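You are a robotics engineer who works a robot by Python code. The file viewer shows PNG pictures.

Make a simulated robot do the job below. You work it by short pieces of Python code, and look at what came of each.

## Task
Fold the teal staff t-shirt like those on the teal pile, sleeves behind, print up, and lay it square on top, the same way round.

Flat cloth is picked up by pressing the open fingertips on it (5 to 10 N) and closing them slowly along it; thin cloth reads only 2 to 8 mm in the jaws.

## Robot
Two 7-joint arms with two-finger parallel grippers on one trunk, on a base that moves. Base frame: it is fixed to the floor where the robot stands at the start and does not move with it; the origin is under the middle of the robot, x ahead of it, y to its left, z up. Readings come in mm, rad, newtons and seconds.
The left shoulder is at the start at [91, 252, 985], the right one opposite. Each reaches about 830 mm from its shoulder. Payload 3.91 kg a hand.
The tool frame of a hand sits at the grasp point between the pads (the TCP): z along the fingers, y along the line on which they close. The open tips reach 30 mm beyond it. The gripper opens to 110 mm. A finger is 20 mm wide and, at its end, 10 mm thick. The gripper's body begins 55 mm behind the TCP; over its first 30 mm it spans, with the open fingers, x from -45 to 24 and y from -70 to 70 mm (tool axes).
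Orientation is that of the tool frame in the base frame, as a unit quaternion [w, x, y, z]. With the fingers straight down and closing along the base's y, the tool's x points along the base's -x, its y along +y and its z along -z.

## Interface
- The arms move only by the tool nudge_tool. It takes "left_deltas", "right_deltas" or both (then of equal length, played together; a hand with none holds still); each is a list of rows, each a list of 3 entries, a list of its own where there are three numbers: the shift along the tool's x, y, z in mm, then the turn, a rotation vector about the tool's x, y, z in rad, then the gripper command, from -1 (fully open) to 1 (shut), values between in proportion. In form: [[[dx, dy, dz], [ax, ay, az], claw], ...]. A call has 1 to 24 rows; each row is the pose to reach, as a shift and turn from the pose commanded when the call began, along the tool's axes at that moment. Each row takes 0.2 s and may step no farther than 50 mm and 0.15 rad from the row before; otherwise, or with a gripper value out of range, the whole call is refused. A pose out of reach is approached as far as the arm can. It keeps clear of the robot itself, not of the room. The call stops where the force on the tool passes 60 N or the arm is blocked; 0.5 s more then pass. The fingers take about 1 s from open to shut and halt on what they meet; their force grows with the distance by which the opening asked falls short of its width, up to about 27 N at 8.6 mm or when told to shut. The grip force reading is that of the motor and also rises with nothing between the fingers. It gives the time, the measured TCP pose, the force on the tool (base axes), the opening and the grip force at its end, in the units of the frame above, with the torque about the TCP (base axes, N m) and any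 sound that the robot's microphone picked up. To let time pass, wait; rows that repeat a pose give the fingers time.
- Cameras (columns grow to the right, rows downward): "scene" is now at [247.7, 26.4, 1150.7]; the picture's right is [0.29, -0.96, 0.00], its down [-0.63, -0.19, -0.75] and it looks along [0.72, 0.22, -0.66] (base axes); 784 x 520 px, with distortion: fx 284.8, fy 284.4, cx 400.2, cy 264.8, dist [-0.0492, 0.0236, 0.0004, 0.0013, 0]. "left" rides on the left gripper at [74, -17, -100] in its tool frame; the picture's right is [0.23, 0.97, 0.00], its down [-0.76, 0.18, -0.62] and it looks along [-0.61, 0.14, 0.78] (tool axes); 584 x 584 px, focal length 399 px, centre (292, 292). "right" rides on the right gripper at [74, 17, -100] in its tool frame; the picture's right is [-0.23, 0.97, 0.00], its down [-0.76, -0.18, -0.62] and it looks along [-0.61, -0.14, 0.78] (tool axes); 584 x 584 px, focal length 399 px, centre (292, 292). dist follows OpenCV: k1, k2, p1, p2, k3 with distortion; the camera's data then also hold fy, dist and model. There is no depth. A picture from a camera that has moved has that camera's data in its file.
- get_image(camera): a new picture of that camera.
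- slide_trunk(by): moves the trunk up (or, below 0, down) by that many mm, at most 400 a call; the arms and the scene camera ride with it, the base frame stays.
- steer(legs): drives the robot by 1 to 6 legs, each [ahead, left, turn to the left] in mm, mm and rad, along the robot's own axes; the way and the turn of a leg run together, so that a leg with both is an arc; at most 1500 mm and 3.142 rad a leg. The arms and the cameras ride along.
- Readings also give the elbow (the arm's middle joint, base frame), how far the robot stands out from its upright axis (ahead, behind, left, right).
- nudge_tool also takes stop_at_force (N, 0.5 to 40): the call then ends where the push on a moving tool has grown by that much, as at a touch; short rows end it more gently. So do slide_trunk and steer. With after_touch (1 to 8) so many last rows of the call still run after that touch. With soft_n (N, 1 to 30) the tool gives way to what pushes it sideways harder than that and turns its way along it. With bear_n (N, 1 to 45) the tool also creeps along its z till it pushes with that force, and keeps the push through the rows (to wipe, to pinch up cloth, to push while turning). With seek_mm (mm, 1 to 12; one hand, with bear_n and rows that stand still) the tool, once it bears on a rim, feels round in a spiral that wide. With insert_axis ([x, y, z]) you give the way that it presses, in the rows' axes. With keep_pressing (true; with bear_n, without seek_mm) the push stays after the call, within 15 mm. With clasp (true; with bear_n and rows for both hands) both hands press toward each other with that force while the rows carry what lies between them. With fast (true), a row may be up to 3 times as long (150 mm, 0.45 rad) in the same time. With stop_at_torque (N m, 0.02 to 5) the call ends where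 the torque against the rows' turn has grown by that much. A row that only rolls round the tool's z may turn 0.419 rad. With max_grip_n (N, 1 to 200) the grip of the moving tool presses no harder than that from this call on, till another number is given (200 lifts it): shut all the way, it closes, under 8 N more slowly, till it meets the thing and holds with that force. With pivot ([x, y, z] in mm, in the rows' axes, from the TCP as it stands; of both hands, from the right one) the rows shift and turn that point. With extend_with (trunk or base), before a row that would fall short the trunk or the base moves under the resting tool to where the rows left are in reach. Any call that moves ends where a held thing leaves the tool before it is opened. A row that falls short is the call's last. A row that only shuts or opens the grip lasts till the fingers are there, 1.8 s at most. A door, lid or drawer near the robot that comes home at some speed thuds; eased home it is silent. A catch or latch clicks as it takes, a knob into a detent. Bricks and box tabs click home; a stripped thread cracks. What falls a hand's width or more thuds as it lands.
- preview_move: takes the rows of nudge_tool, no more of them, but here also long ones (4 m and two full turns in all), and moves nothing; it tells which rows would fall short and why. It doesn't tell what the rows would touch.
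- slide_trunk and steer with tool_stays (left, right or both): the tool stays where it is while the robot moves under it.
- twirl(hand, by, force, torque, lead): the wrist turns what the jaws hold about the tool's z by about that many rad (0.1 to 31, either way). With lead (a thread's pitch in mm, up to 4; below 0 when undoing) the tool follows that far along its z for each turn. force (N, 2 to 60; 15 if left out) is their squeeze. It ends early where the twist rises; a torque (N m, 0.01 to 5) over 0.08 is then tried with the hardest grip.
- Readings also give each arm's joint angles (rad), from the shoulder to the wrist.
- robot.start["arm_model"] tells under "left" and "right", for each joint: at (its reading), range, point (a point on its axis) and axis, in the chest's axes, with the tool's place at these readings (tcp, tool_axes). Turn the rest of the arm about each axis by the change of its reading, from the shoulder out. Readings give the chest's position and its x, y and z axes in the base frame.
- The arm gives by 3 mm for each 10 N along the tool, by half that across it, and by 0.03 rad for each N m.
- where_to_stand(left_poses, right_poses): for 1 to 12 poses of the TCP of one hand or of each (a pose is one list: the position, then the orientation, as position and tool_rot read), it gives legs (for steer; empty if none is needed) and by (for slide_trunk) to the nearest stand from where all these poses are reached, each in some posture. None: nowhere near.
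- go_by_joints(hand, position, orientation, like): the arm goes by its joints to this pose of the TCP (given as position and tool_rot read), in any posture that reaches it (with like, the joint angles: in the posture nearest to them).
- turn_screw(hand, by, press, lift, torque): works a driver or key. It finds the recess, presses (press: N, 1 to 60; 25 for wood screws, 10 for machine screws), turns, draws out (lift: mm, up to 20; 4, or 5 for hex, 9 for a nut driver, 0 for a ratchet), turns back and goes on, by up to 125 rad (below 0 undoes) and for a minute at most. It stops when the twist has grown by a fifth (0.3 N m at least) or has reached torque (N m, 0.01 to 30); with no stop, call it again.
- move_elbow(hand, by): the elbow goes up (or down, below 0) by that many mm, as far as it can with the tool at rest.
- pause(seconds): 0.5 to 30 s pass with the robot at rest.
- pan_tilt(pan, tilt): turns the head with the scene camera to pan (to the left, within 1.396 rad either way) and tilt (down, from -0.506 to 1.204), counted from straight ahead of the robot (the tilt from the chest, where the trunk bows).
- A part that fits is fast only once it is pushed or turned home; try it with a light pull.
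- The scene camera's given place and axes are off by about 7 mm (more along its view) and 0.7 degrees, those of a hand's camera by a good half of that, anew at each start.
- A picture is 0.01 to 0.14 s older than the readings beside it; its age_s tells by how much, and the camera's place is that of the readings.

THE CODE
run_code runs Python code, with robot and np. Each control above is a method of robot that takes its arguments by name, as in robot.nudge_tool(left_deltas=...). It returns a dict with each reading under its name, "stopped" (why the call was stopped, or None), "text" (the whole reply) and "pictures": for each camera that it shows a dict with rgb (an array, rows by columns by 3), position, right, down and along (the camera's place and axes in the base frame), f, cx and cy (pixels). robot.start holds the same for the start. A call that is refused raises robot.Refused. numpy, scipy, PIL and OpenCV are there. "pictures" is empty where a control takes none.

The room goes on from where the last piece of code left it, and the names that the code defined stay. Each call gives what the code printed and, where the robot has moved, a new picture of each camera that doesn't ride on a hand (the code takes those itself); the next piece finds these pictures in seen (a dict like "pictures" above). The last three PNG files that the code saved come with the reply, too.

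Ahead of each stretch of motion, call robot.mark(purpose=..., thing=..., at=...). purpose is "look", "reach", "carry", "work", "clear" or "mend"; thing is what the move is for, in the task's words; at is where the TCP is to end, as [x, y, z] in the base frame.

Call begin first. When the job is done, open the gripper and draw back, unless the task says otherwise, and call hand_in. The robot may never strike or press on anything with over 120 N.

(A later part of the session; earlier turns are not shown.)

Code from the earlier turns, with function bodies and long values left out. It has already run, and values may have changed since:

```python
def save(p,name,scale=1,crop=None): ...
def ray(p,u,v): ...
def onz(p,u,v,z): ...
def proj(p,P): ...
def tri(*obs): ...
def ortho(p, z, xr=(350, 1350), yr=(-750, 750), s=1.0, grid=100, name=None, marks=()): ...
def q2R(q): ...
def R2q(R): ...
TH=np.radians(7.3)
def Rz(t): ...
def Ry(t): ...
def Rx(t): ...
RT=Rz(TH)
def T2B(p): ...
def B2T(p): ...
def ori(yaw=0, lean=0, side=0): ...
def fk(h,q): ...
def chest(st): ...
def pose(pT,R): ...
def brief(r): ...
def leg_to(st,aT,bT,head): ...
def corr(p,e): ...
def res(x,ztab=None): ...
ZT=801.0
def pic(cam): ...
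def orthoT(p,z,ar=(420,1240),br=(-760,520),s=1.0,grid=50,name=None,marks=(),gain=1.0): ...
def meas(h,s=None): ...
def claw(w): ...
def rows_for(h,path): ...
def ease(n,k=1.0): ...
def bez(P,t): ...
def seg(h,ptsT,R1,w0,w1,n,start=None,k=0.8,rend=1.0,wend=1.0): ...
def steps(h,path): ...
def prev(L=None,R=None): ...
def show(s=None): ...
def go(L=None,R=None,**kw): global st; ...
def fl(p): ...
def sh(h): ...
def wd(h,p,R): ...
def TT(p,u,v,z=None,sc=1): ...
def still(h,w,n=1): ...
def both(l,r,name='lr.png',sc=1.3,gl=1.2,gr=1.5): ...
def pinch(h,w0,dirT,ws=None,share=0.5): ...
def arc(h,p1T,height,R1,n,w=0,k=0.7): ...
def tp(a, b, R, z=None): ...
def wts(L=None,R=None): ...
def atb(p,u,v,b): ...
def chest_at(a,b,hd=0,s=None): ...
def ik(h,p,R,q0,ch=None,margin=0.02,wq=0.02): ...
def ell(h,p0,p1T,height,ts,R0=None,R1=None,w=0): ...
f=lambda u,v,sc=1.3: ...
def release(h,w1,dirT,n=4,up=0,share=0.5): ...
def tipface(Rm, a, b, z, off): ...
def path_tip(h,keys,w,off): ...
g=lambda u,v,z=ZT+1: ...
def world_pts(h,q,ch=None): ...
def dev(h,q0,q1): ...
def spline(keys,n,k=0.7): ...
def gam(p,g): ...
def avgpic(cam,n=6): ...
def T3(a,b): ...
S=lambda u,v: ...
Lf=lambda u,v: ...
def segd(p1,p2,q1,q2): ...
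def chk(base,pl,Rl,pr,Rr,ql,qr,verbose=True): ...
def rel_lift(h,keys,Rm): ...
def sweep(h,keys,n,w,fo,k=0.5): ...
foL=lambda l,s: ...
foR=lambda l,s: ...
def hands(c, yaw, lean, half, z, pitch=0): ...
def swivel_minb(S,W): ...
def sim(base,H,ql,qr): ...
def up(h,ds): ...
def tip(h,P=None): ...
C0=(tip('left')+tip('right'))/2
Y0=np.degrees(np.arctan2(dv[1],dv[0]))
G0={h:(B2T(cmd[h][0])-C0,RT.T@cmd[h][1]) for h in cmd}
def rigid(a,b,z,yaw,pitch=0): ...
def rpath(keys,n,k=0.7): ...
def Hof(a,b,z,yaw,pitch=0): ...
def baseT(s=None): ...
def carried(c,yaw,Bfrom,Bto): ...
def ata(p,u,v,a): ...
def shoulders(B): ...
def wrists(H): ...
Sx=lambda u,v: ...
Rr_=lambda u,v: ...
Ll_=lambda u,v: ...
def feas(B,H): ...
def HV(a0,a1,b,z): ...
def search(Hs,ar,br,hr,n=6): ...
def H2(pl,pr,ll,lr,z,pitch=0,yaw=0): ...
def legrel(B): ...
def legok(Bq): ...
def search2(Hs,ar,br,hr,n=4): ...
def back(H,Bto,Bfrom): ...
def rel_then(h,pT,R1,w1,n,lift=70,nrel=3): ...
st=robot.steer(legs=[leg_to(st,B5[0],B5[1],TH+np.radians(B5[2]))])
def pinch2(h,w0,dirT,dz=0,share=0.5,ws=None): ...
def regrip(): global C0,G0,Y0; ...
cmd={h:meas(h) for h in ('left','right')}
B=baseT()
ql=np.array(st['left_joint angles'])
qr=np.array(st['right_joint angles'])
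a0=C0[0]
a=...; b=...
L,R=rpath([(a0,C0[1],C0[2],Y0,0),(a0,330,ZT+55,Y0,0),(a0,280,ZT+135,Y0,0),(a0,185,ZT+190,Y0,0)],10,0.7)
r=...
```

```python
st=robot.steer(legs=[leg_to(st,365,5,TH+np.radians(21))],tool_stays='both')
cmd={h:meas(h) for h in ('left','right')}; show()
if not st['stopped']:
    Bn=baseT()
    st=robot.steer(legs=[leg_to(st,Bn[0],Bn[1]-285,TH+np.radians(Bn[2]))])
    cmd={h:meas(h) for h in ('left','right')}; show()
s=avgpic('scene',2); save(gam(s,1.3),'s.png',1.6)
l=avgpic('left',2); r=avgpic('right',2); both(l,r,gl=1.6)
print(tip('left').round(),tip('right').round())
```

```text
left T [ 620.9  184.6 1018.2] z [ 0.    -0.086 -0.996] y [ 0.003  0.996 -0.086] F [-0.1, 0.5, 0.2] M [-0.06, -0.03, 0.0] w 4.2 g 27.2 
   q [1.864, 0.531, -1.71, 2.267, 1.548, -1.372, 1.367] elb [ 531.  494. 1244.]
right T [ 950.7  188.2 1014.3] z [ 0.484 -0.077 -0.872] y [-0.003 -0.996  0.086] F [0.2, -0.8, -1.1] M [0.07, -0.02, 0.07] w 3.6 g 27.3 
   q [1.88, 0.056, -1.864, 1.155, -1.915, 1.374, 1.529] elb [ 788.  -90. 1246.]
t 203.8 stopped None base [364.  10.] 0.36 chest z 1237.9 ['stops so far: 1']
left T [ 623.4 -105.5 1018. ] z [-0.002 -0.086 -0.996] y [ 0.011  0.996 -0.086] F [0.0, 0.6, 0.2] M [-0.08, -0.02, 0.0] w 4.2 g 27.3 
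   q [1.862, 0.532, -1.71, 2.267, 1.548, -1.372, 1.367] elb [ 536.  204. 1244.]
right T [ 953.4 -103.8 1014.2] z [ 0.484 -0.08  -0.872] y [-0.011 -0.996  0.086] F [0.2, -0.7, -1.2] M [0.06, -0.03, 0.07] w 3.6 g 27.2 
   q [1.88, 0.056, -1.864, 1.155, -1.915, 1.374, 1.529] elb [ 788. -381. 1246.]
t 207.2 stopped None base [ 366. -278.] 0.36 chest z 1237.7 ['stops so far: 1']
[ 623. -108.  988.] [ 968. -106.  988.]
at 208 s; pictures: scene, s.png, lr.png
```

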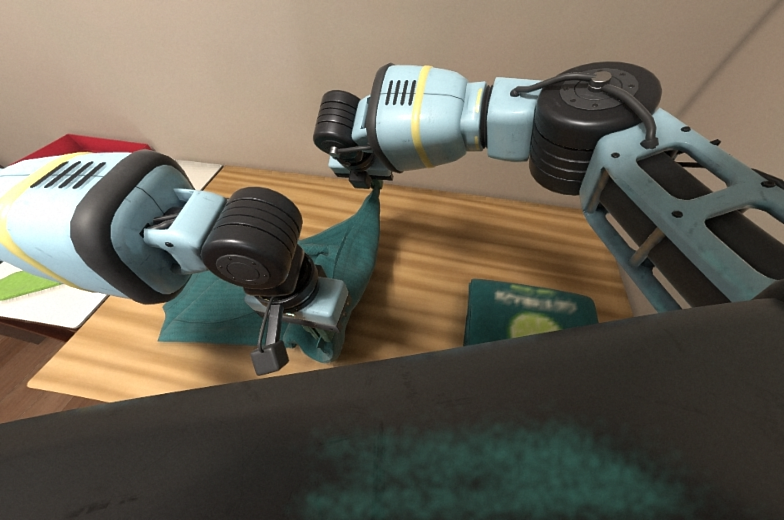

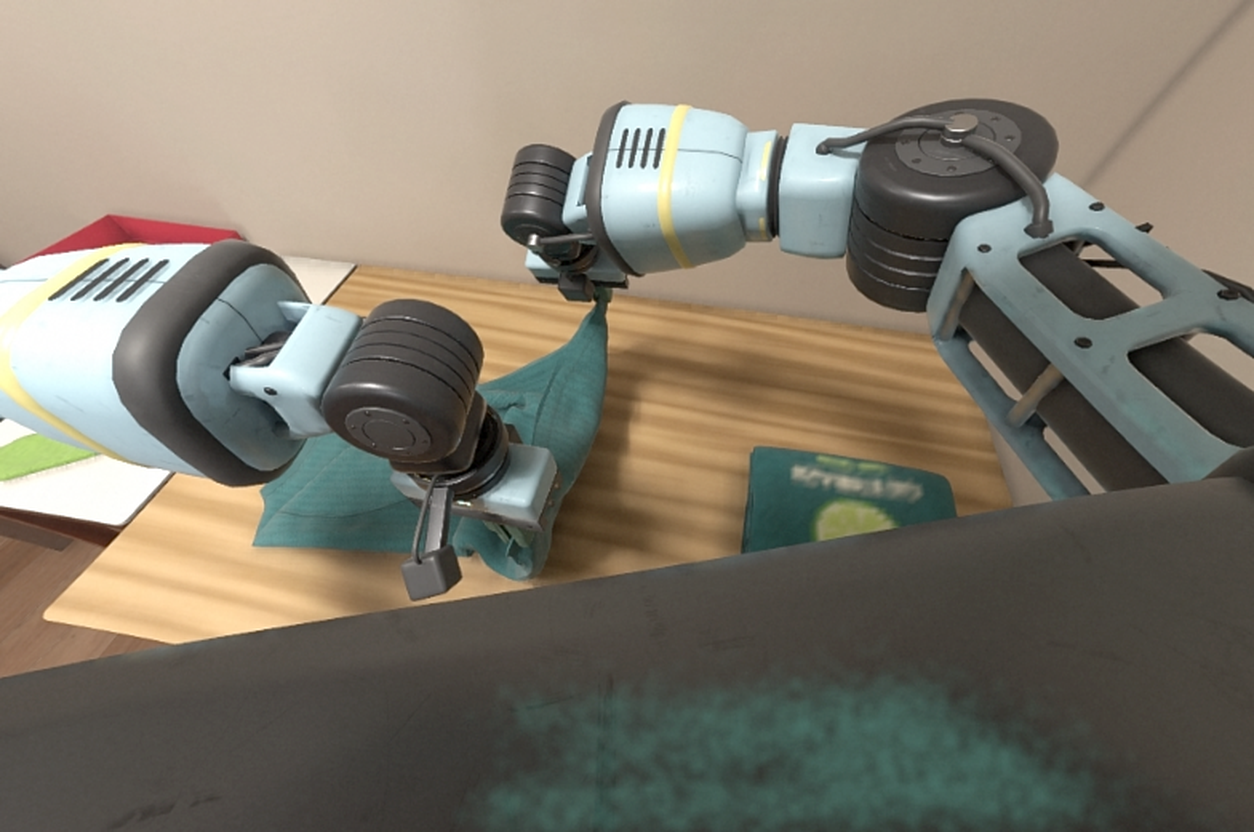

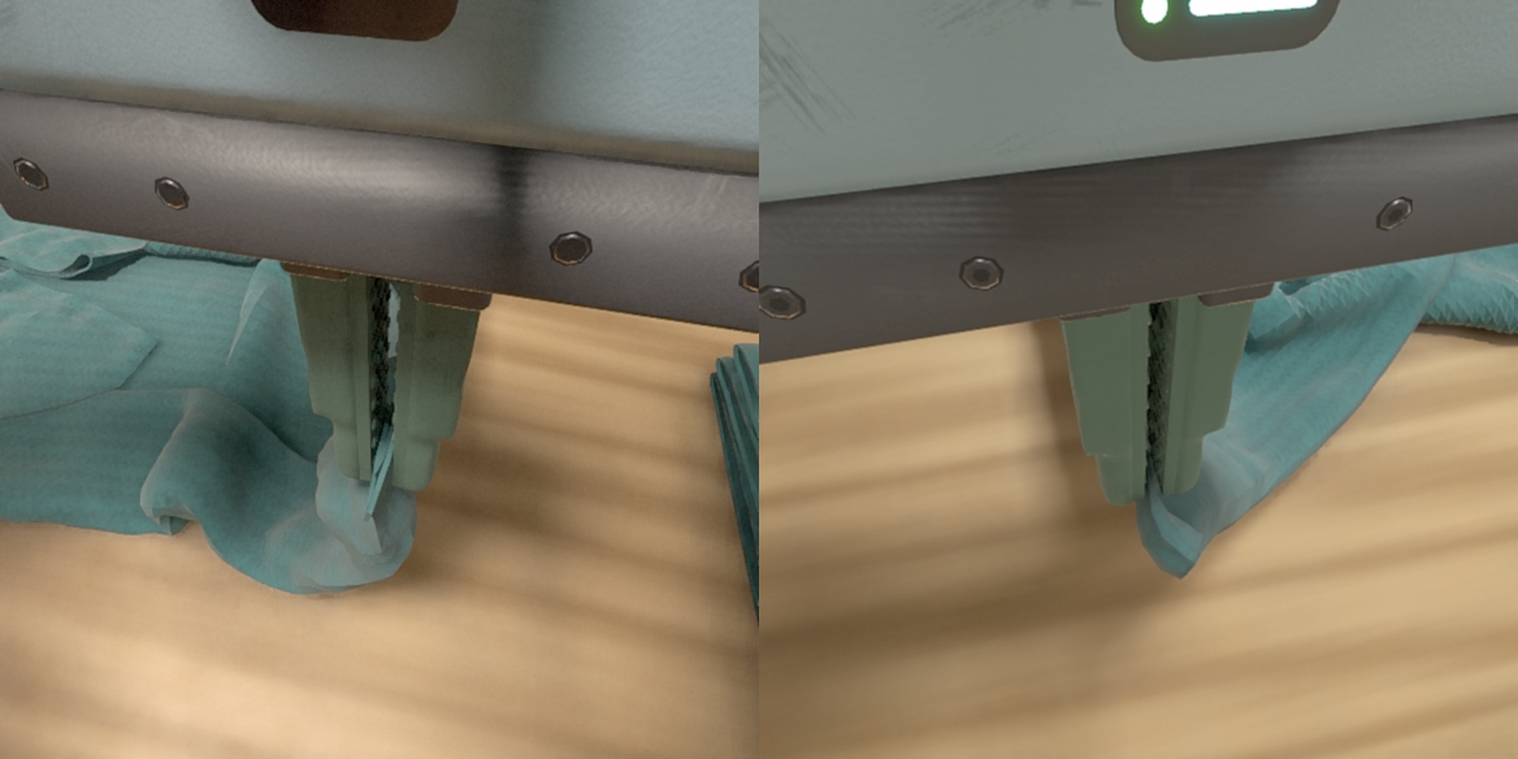

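```python
c=(tip('left')+tip('right'))/2
L,R=rpath([(c[0],c[1],c[2],0.3,0),(800,-185,ZT+155,1,1),(803,-250,ZT+90,2,3),(805,-285,ZT+30,2.5,5)],9,0.7)
r=prev(L,R)
if 'every row' in r['text']:
    go(L,R)
    s=avgpic('scene',3); save(gam(s,1.3),'s.png',1.6)
    l=avgpic('left',2); r=avgpic('right',2); both(l,r,gl=1.6)
    orthoT(s,ZT+8,ar=(520,1100),br=(-420,460),s=1.4,grid=50,gain=1.5,name='o.png')
```

```text
L (np.float64(46.6), 0.019)
R (np.float64(44.5), 0.019)
every row is in reach
left T [ 634.7 -292.7  861. ] z [ 0.006  0.008 -1.   ] y [-0.035  0.999  0.007] F [-0.2, 1.0, -0.1] M [-0.07, -0.03, -0.01] w 4.2 g 27.3 
   q [1.562, -0.152, -1.939, 1.747, 1.251, -1.309, 1.669] elb [ 623.    1. 1141.]
right T [ 961.1 -278.   856.2] z [ 0.489  0.012 -0.872] y [ 0.027 -1.     0.001] F [0.3, -0.4, -0.9] M [0.06, -0.02, 0.05] w 3.6 g 27.0 
   q [1.681, 0.527, -2.032, 1.562, -2.29, 1.051, 1.728] elb [ 808. -539. 1179.]
t 209.7 stopped None base [ 366. -278.] 0.36 chest z 1237.4 ["left joints allow a turn about the tool's z of: [4.712, -1.92]", "right joints allow a turn about the tool's z of: [1.92, -5.061]", 'stops so far: 1']
at 211 s; pictures: scene, s.png, lr.png, o.png
```

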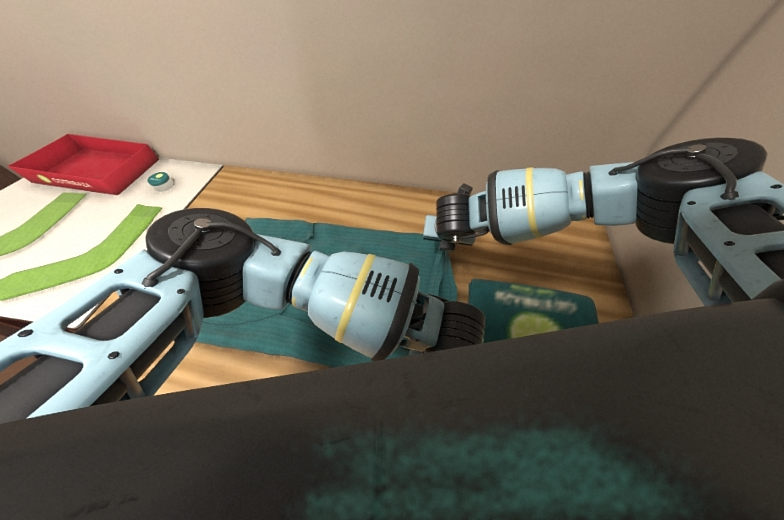

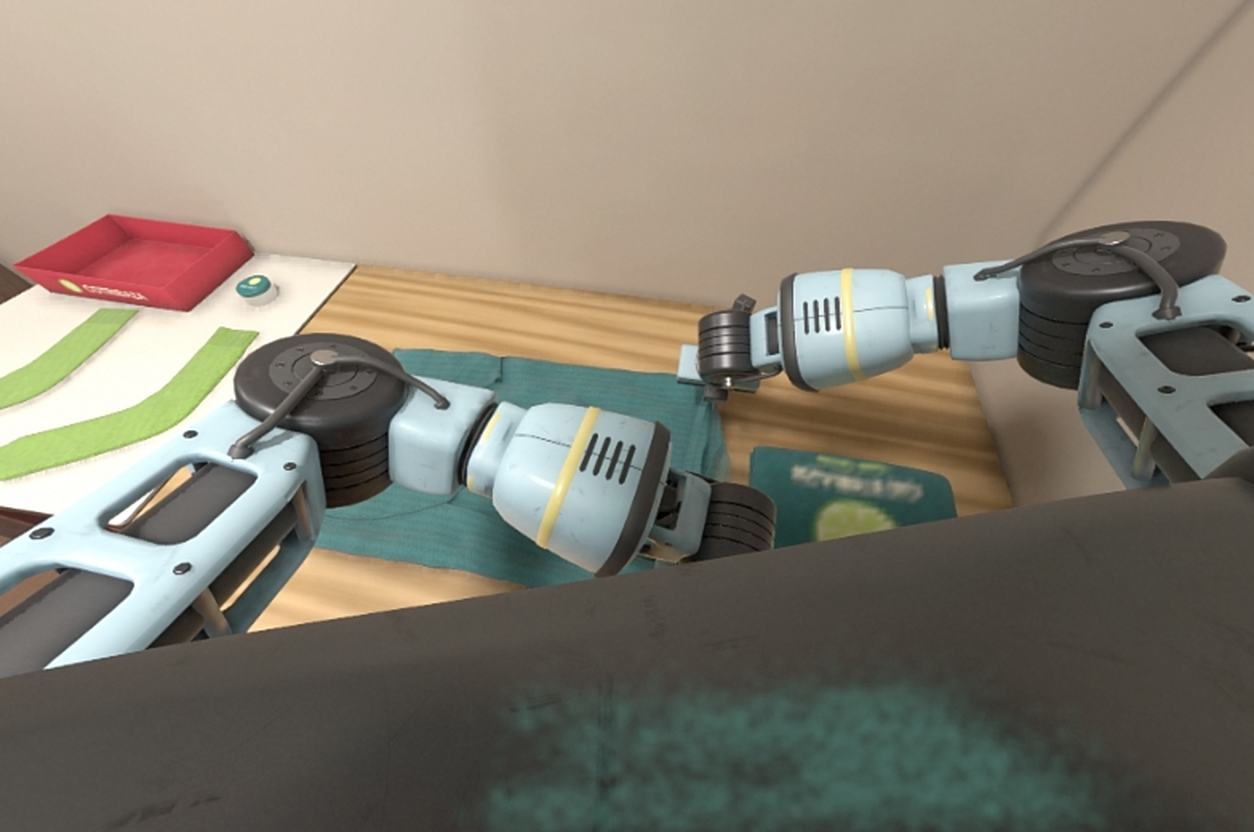

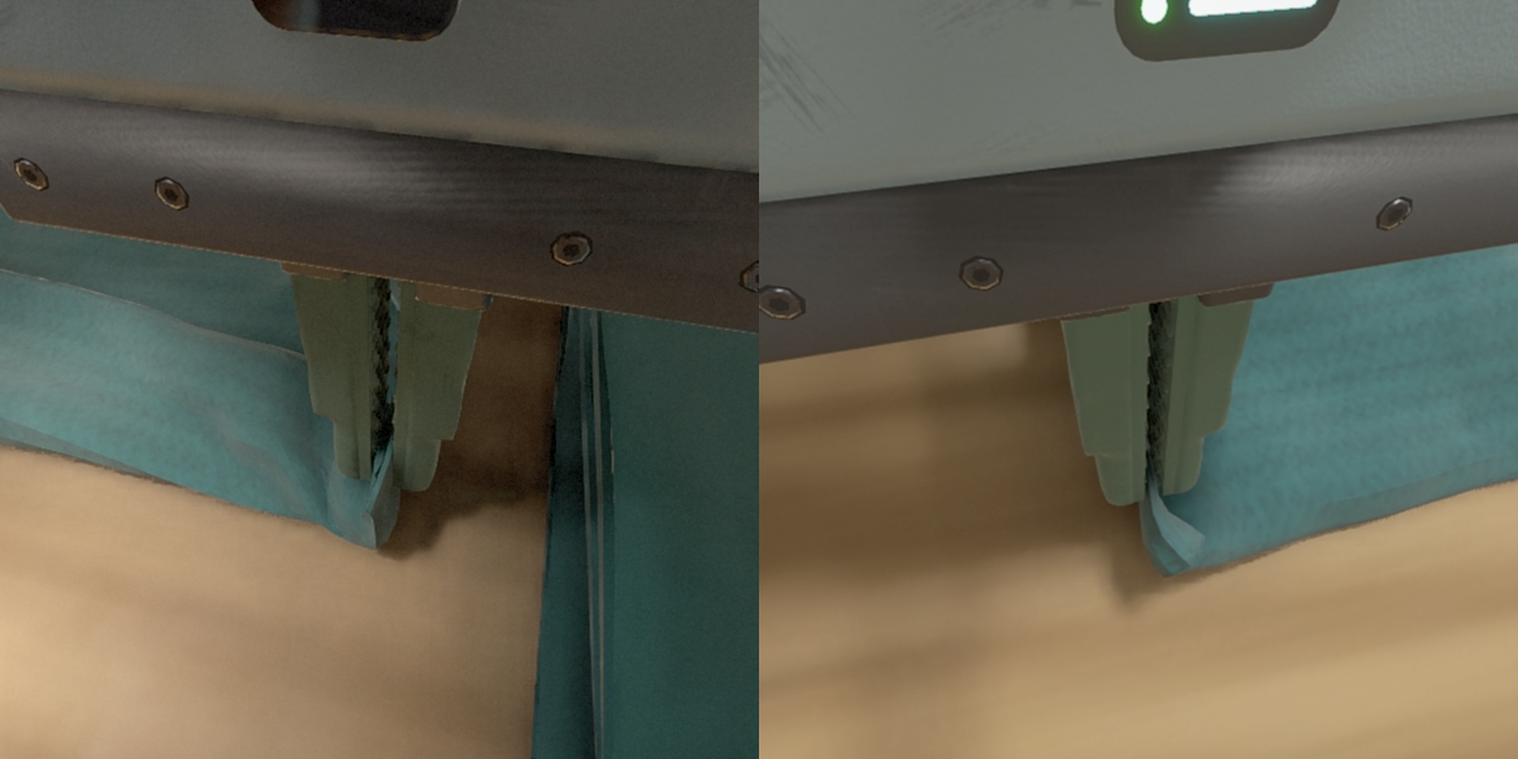

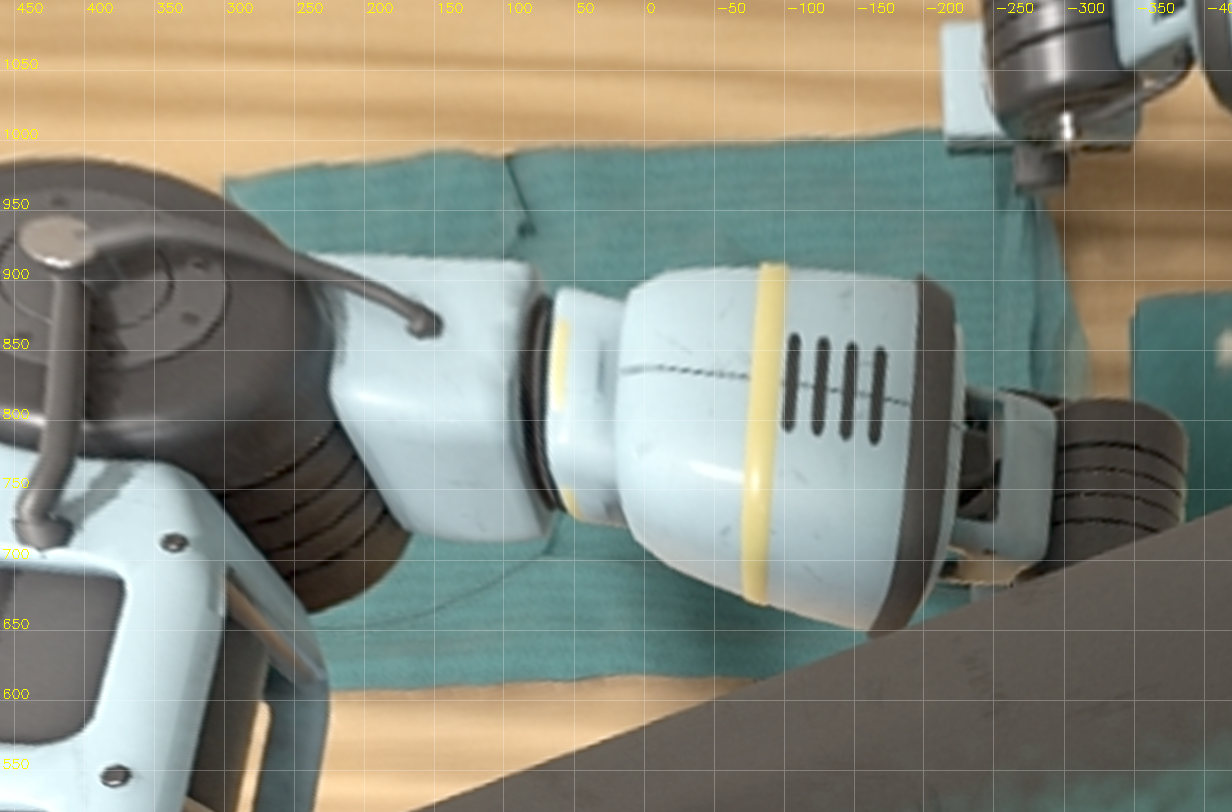

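```python
show()
l=avgpic('left',3); r=avgpic('right',3)
orthoT(l,ZT+10,ar=(560,860),br=(-380,-20),s=2.6,grid=20,gain=1.8,name='ol.png')
orthoT(r,ZT+8,ar=(860,1060),br=(-380,-20),s=2.6,grid=20,gain=1.5,name='or.png')
```

```text
left T [ 634.7 -292.7  861. ] z [ 0.006  0.008 -1.   ] y [-0.035  0.999  0.007] F [-0.2, 1.0, -0.1] M [-0.07, -0.03, -0.01] w 4.2 g 27.3 
   q [1.562, -0.152, -1.939, 1.747, 1.251, -1.309, 1.669] elb [ 623.    1. 1141.]
right T [ 961.1 -278.   856.2] z [ 0.489  0.012 -0.872] y [ 0.027 -1.     0.001] F [0.3, -0.4, -0.9] M [0.06, -0.02, 0.05] w 3.6 g 27.0 
   q [1.681, 0.527, -2.032, 1.562, -2.29, 1.051, 1.728] elb [ 808. -539. 1179.]
t 209.7 stopped None base [ 366. -278.] 0.36 chest z 1237.4 ["left joints allow a turn about the tool's z of: [4.712, -1.92]", "right joints allow a turn about the tool's z of: [1.92, -5.061]", 'stops so far: 1']
at 211 s; pictures: ol.png, or.png
```

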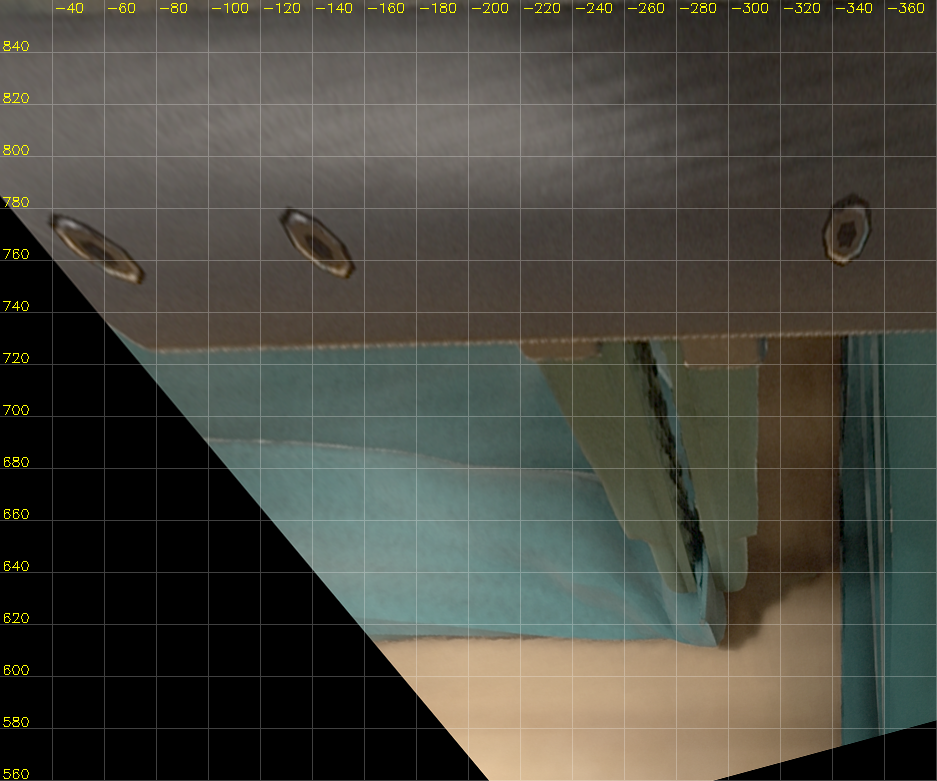

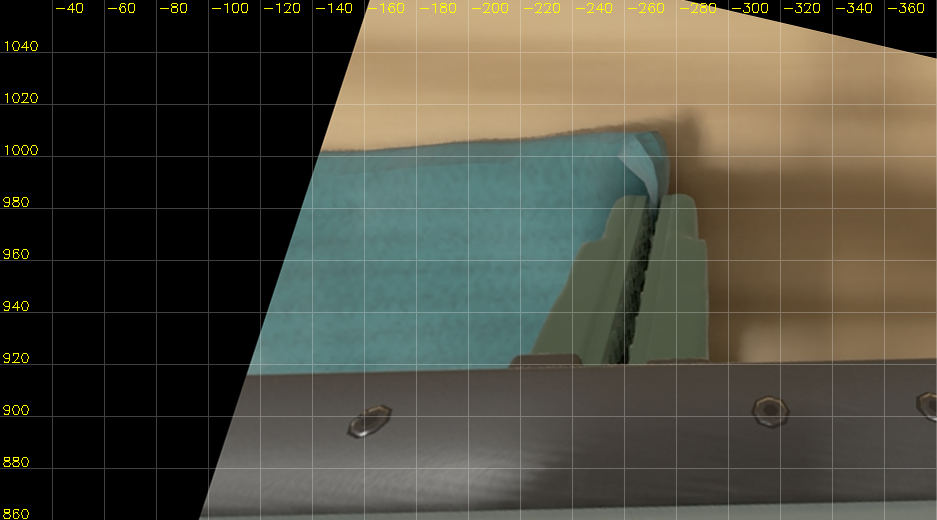

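```python
L=seg('left',[B2T(cmd['left'][0])+[-17,-2,-18]],cmd['left'][1],0,0,4)
R=seg('right',[B2T(cmd['right'][0])+[4,-6,-14]],cmd['right'][1],0,0,4)
go(L,R)
s=avgpic('scene',3); save(gam(s,1.3),'s.png',2.4,crop=(250,150,620,400))
l=avgpic('left',2); r=avgpic('right',2); both(l,r,gl=1.6)
```

```text
left T [ 617.4 -294.1  843.7] z [ 0.002  0.006 -1.   ] y [-0.035  0.999  0.006] F [-0.2, 0.8, 1.5] M [-0.02, -0.13, -0.02] w 4.2 g 26.6 
   q [1.532, -0.162, -1.984, 1.759, 1.216, -1.285, 1.71] elb [ 620.   -3. 1132.]
right T [ 965.1 -283.2  842.6] z [ 0.489  0.01  -0.872] y [ 0.025 -1.     0.003] F [0.1, -0.5, -1.1] M [0.06, -0.05, 0.07] w 3.6 g 27.5 
   q [1.649, 0.525, -2.035, 1.524, -2.307, 1.021, 1.721] elb [ 806. -539. 1171.]
t 212.2 stopped None base [ 366. -278.] 0.36 chest z 1238.1 ["left joints allow a turn about the tool's z of: [2.967, -1.92]", "right joints allow a turn about the tool's z of: [1.92, -5.061]", 'stops so far: 1']
at 213 s; pictures: scene, s.png, lr.png
```

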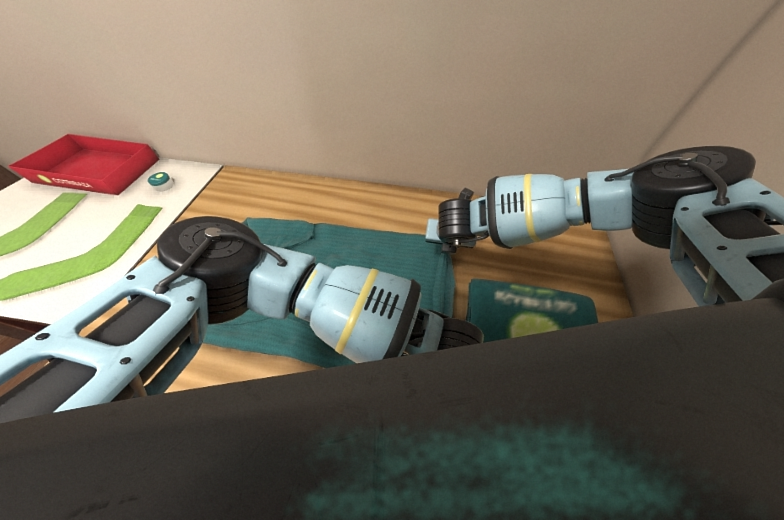

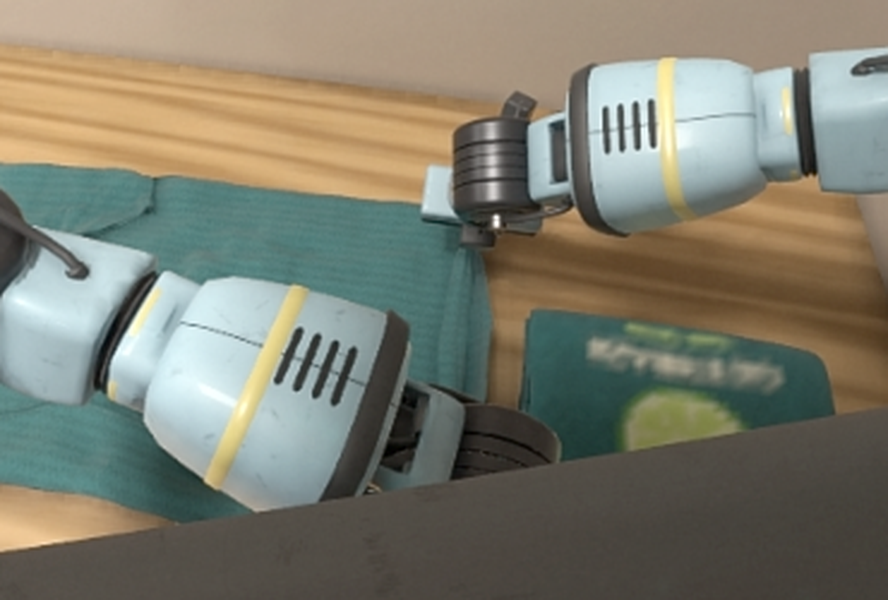

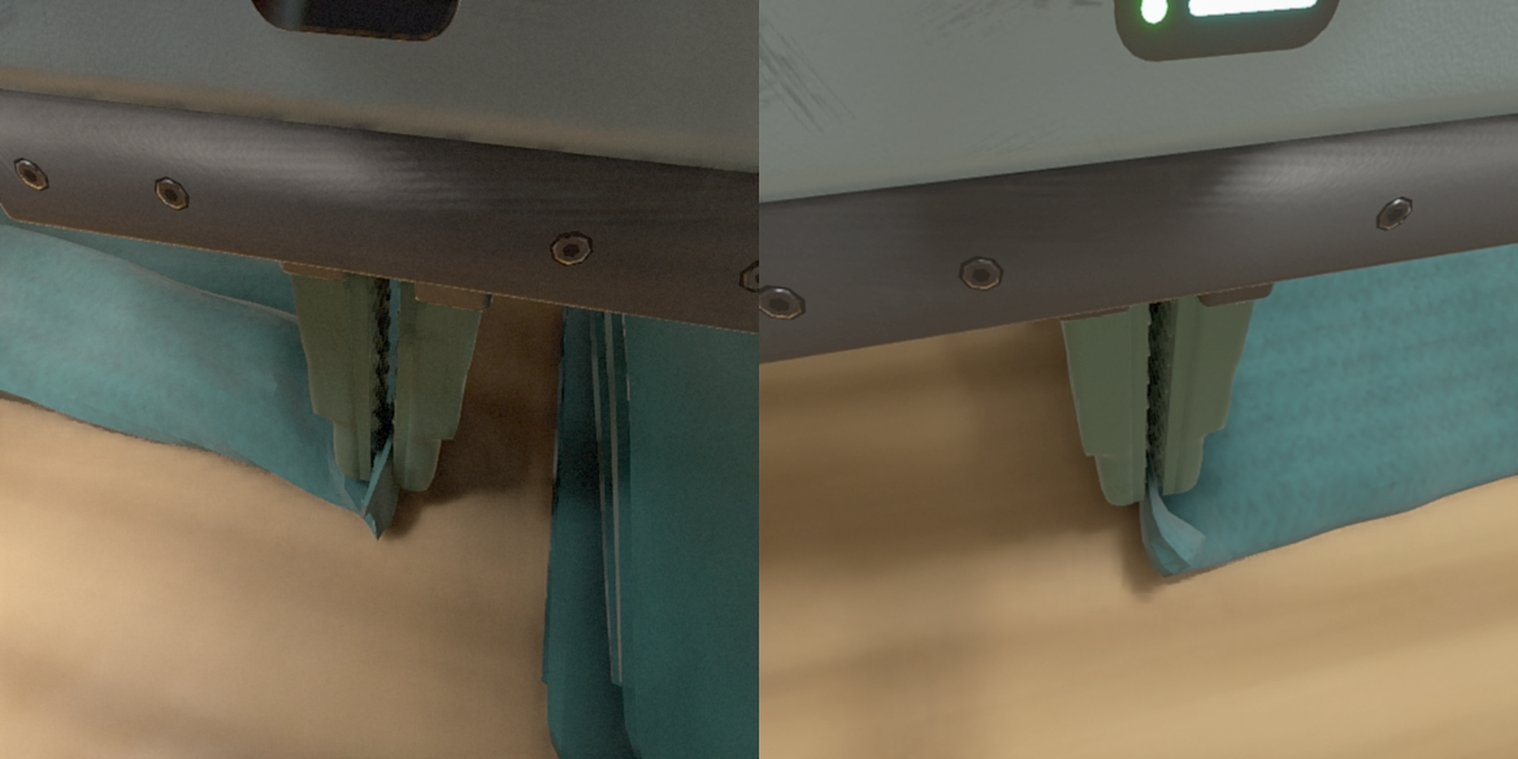

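```python
robot.mark(purpose='mend',thing='teal staff t-shirt',at=list(map(float,T2B([648,-283,ZT+35]))))
pl=B2T(cmd['left'][0]); pr=B2T(cmd['right'][0])
Rl=ori(2,0); Rr=ori(-125,-8)
L=[(cmd['left'][0],cmd['left'][1],w) for w in (12,24,34)]+seg('left',[pl+[0,-2,60],[645,-275,ZT+115]],Rl,34,44,8,k=0.7)
R=[(cmd['right'][0],cmd['right'][1],w) for w in (12,24,34)]+seg('right',[pr+[0,-4,60],[975,-295,ZT+135]],Rr,34,44,8,k=0.5)
r=prev(L,R)
if 'every row' in r['text'] and steps('right',R)[1]<0.15:
    go(L,R)
    s=avgpic('scene',3)
    l=avgpic('left',3); r=avgpic('right',3); both(l,r,gl=1.6)
    orthoT(l,ZT+8,ar=(560,860),br=(-380,-20),s=2.6,grid=20,gain=1.8,name='ol.png')
    orthoT(s,ZT+8,ar=(520,1100),br=(-420,460),s=1.4,grid=50,gain=1.5,name='o.png')
```

```text
L (np.float64(14.7), 0.001)
R (np.float64(15.6), 0.158)
every row is in reach
at 213 s; pictures: scene
```

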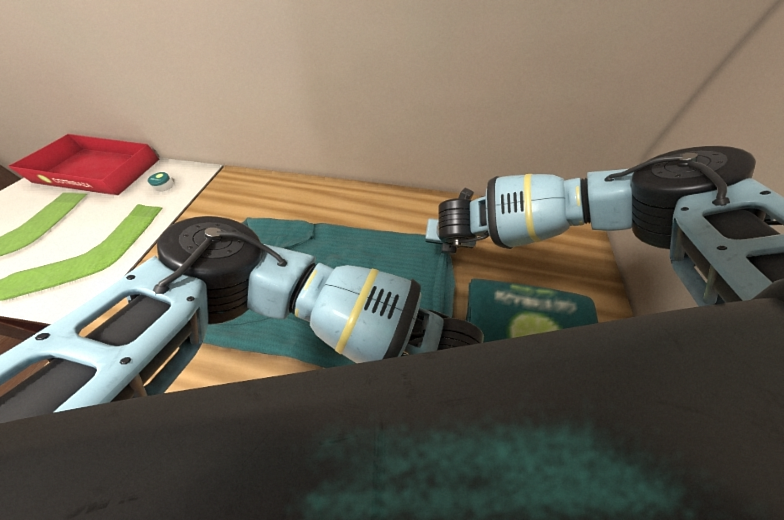

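```python
Rr=ori(-130,-10)
L=[(cmd['left'][0],cmd['left'][1],w) for w in (12,24,34)]+seg('left',[pl+[0,-2,60],[645,-275,ZT+115]],Rl,34,44,9,k=0.7)
R=[(cmd['right'][0],cmd['right'][1],w) for w in (12,24,34)]+seg('right',[pr+[0,-4,80],[975,-295,ZT+135]],Rr,34,44,9,k=0.7)
r=prev(L,R)
if 'every row' in r['text'] and steps('right',R)[1]<0.15:
    go(L,R)
    s=avgpic('scene',3)
    l=avgpic('left',3); r=avgpic('right',3); both(l,r,gl=1.6)
    orthoT(l,ZT+8,ar=(560,860),br=(-380,-20),s=2.6,grid=20,gain=1.8,name='ol.png')
    orthoT(s,ZT+8,ar=(520,1100),br=(-420,460),s=1.4,grid=50,gain=1.5,name='o.png')
```

```text
L (np.float64(13.3), 0.001)
R (np.float64(16.9), 0.14)
every row is in reach
left T [ 646.1 -274.5  916.1] z [ 0.002  0.002 -1.   ] y [-0.037  0.999  0.002] F [-0.6, 0.3, 0.0] M [-0.05, -0.07, 0.0] w 44.4 g 0.0 
   q [1.669, -0.086, -1.847, 1.834, 1.356, -1.36, 1.642] elb [ 627.   25. 1177.]
right T [ 974.3 -294.5  935.1] z [ 0.113  0.137 -0.984] y [ 0.768 -0.64  -0.   ] F [-0.2, -0.2, 0.0] M [0.04, -0.02, 0.01] w 42.6 g 0.0 
   q [1.868, 0.621, -2.002, 1.44, -1.524, 1.011, 0.293] elb [ 807. -568. 1236.]
t 225.7 stopped None base [ 366. -278.] 0.36 chest z 1237.7 ["left joints allow a turn about the tool's z of: [4.538, -1.396]", "right joints allow a turn about the tool's z of: [2.793, -3.142]", 'stops so far: 1']
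at 226 s; pictures: scene, lr.png, ol.png, o.png
```

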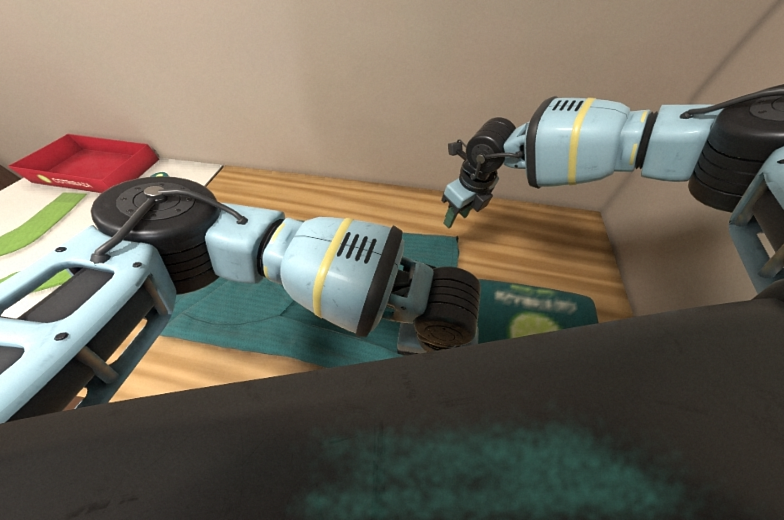

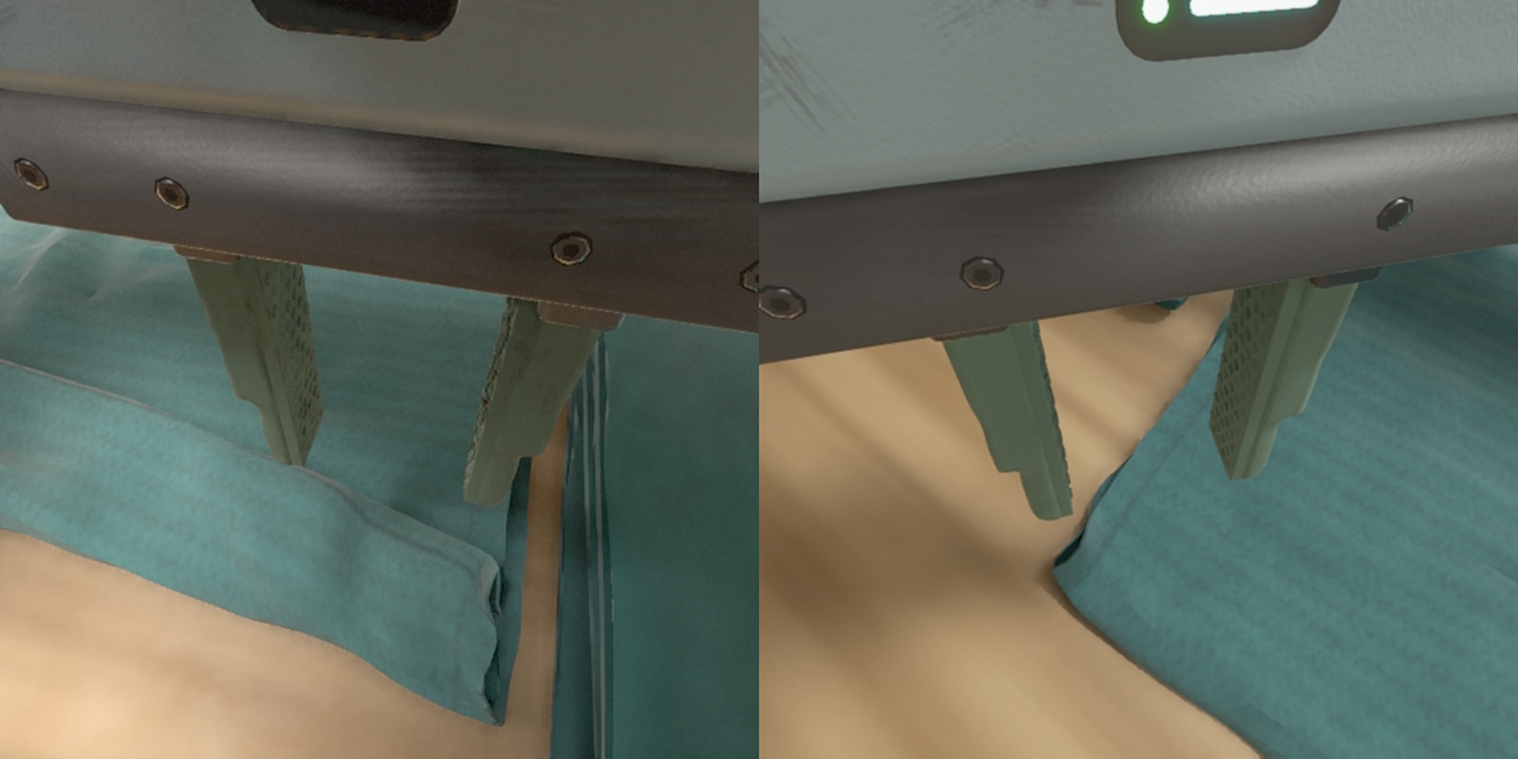

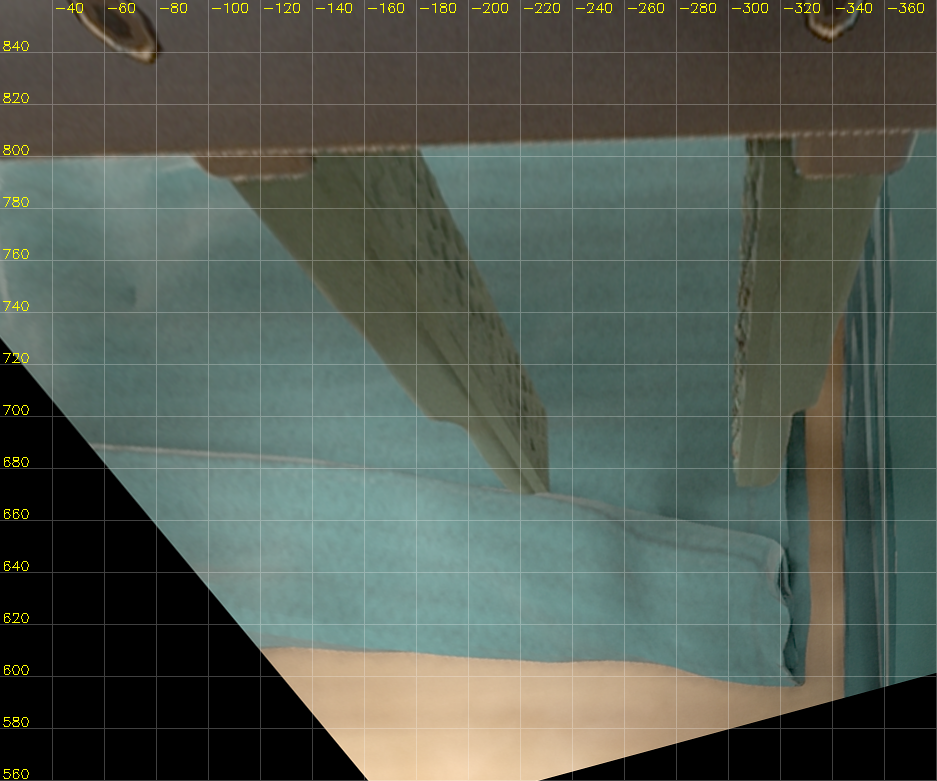

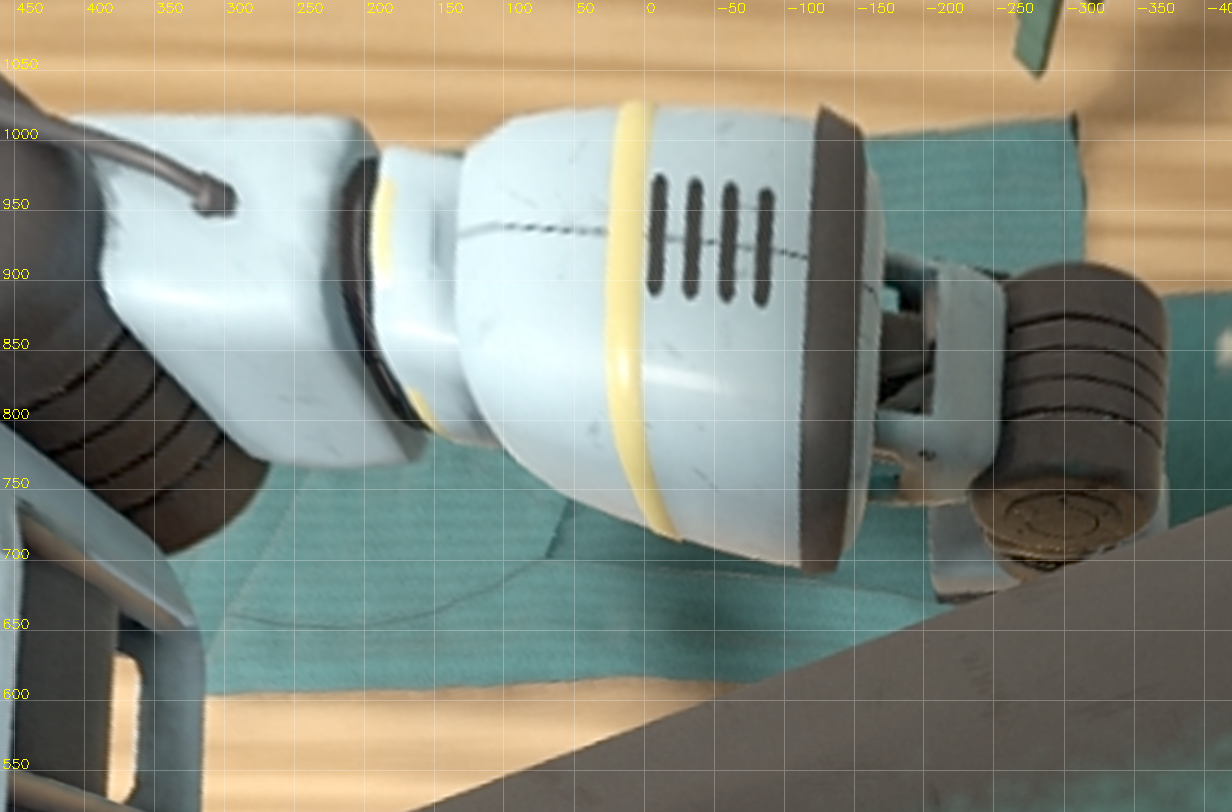

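```python
Rl=ori(2,0)
p=tp(638,-289,Rl,ZT+11)
L=seg('left',[p+[0,0,30],p],Rl,44,40,5)
go(L)
go(still('left',40,6),bear_n=5)
l=avgpic('left',2); save(gam(l,1.6)[::-1,::-1],'l0.png',1.3)
go(pinch('left',40,[0,1,0]))
l=avgpic('left',2); save(gam(l,1.6)[::-1,::-1],'l1.png',1.3)
```

```text
left T [ 638.6 -288.1  842.1] z [ 0.  0. -1.] y [-0.035  0.999  0.   ] F [-0.3, 0.3, 0.6] M [-0.06, -0.02, 0.0] w 40.2 g 0.0 
   q [1.527, -0.14, -1.962, 1.709, 1.227, -1.279, 1.634] elb [ 618.    5. 1130.]
right T [ 974.7 -294.6  935.8] z [ 0.115  0.137 -0.984] y [ 0.767 -0.642  0.   ] F [-0.1, -0.4, -0.1] M [0.05, -0.02, 0.0] w 42.6 g 0.1 
   q [1.869, 0.623, -2.002, 1.44, -1.524, 1.011, 0.295] elb [ 807. -568. 1236.]
t 227.5 stopped None base [ 366. -278.] 0.36 chest z 1237.7 ["left joints allow a turn about the tool's z of: [4.363, -1.92]", 'stops so far: 1']
left T [ 638.6 -288.5  835.4] z [-0.    -0.002 -1.   ] y [-0.035  0.999 -0.002] F [-0.7, 1.1, 4.7] M [-0.11, -0.02, -0.01] w 40.2 g 0.3 
   q [1.513, -0.141, -1.97, 1.693, 1.216, -1.271, 1.628] elb [ 617.    3. 1126.]
right T [ 974.5 -294.4  935.8] z [ 0.115  0.137 -0.984] y [ 0.767 -0.642  0.   ] F [-0.2, -0.4, -0.1] M [0.06, -0.03, 0.0] w 42.6 g 0.0 
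   q [1.868, 0.623, -2.002, 1.44, -1.524, 1.011, 0.295] elb [ 807. -568. 1236.]
t 229.0 stopped None base [ 366. -278.] 0.36 chest z 1237.7 ["left joints allow a turn about the tool's z of: [4.014, -1.92]", 'stops so far: 1']
left T [ 638.4 -271.2  835.1] z [-0.006  0.002 -1.   ] y [-0.035  0.999  0.002] F [-1.0, 0.4, 3.1] M [-0.1, 0.0, 0.0] w 4.2 g 26.8 
   q [1.522, -0.094, -1.972, 1.731, 1.215, -1.269, 1.618] elb [ 615.   19. 1127.]
right T [ 974.5 -294.6  935.9] z [ 0.115  0.137 -0.984] y [ 0.767 -0.642  0.   ] F [-0.3, -0.3, 0.1] M [0.04, -0.04, 0.0] w 42.6 g 0.2 
   q [1.869, 0.623, -2.002, 1.44, -1.524, 1.011, 0.295] elb [ 807. -568. 1236.]
t 230.8 stopped None base [ 366. -278.] 0.36 chest z 1237.7 ["left joints allow a turn about the tool's z of: [4.712, -2.094]", 'stops so far: 1']
at 231 s; pictures: scene, l0.png, l1.png
```

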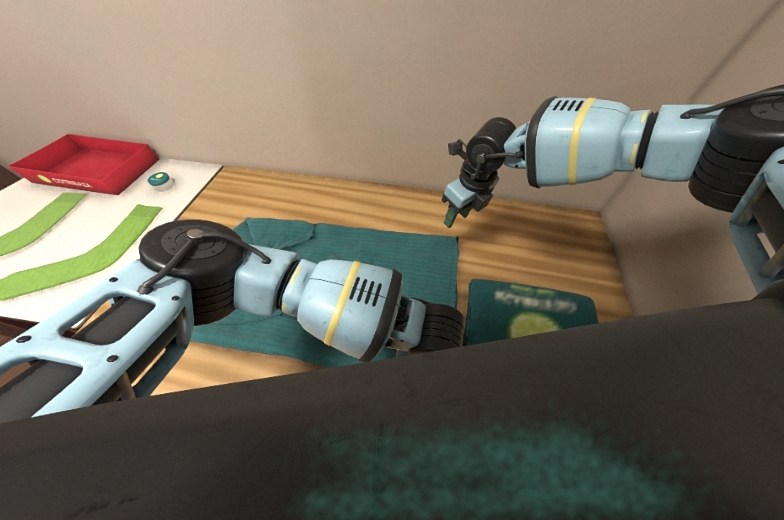

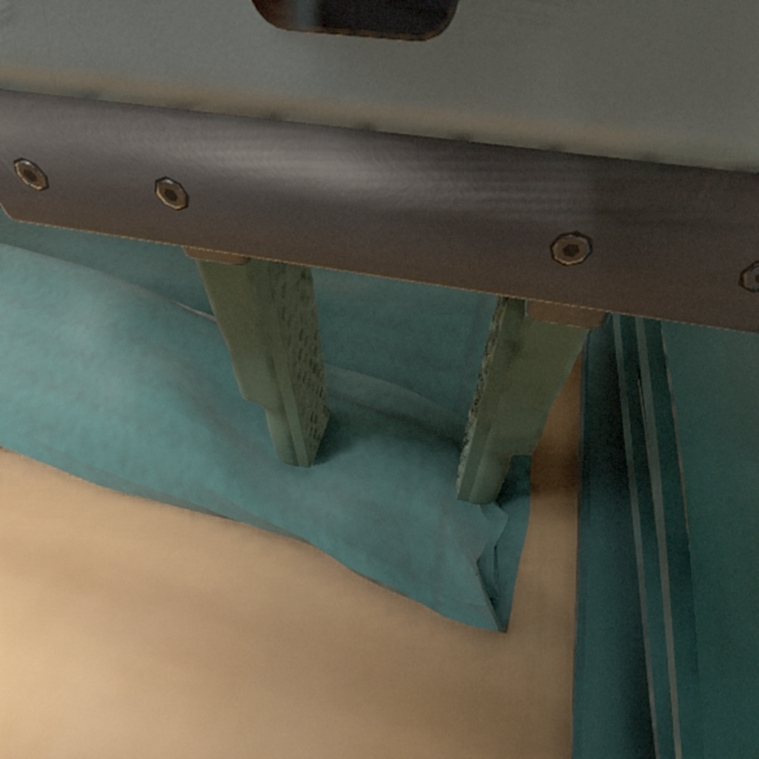

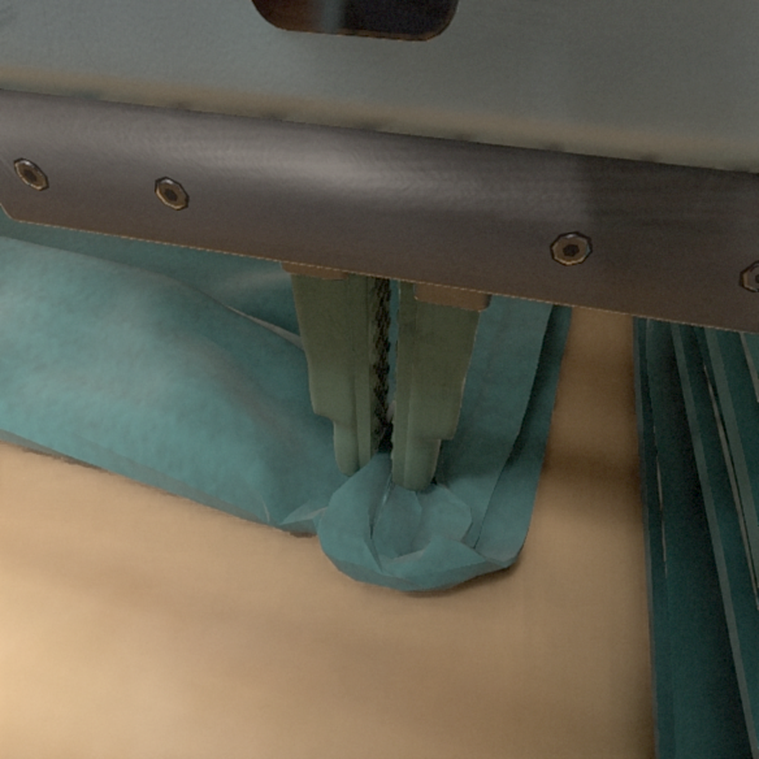

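```python
p0=B2T(cmd['left'][0])
L=seg('left',[p0+[5,0,35],p0+[50,-4,38]],cmd['left'][1],0,0,6)
go(L)
l=avgpic('left',3); save(gam(l,1.6)[::-1,::-1],'l1.png',1.3)
orthoT(l,ZT+4,ar=(560,860),br=(-380,-20),s=2.6,grid=20,gain=1.8,name='ol.png')
```

```text
left T [ 688.4 -274.8  872.6] z [ 0.004  0.004 -1.   ] y [-0.035  0.999  0.004] F [-0.2, 1.1, -0.1] M [-0.13, 0.0, 0.0] w 4.2 g 26.8 
   q [1.592, -0.119, -1.89, 1.621, 1.325, -1.302, 1.487] elb [ 624.   13. 1152.]
right T [ 974.5 -294.4  935.8] z [ 0.115  0.137 -0.984] y [ 0.767 -0.642  0.   ] F [-0.2, -0.4, 0.0] M [0.05, -0.03, 0.0] w 42.6 g 0.1 
   q [1.868, 0.621, -2.002, 1.44, -1.524, 1.011, 0.295] elb [ 807. -568. 1236.]
t 232.7 stopped None base [ 366. -278.] 0.36 chest z 1237.8 ["left joints allow a turn about the tool's z of: [4.538, -1.571]", 'stops so far: 1']
at 233 s; pictures: scene, l1.png, ol.png
```

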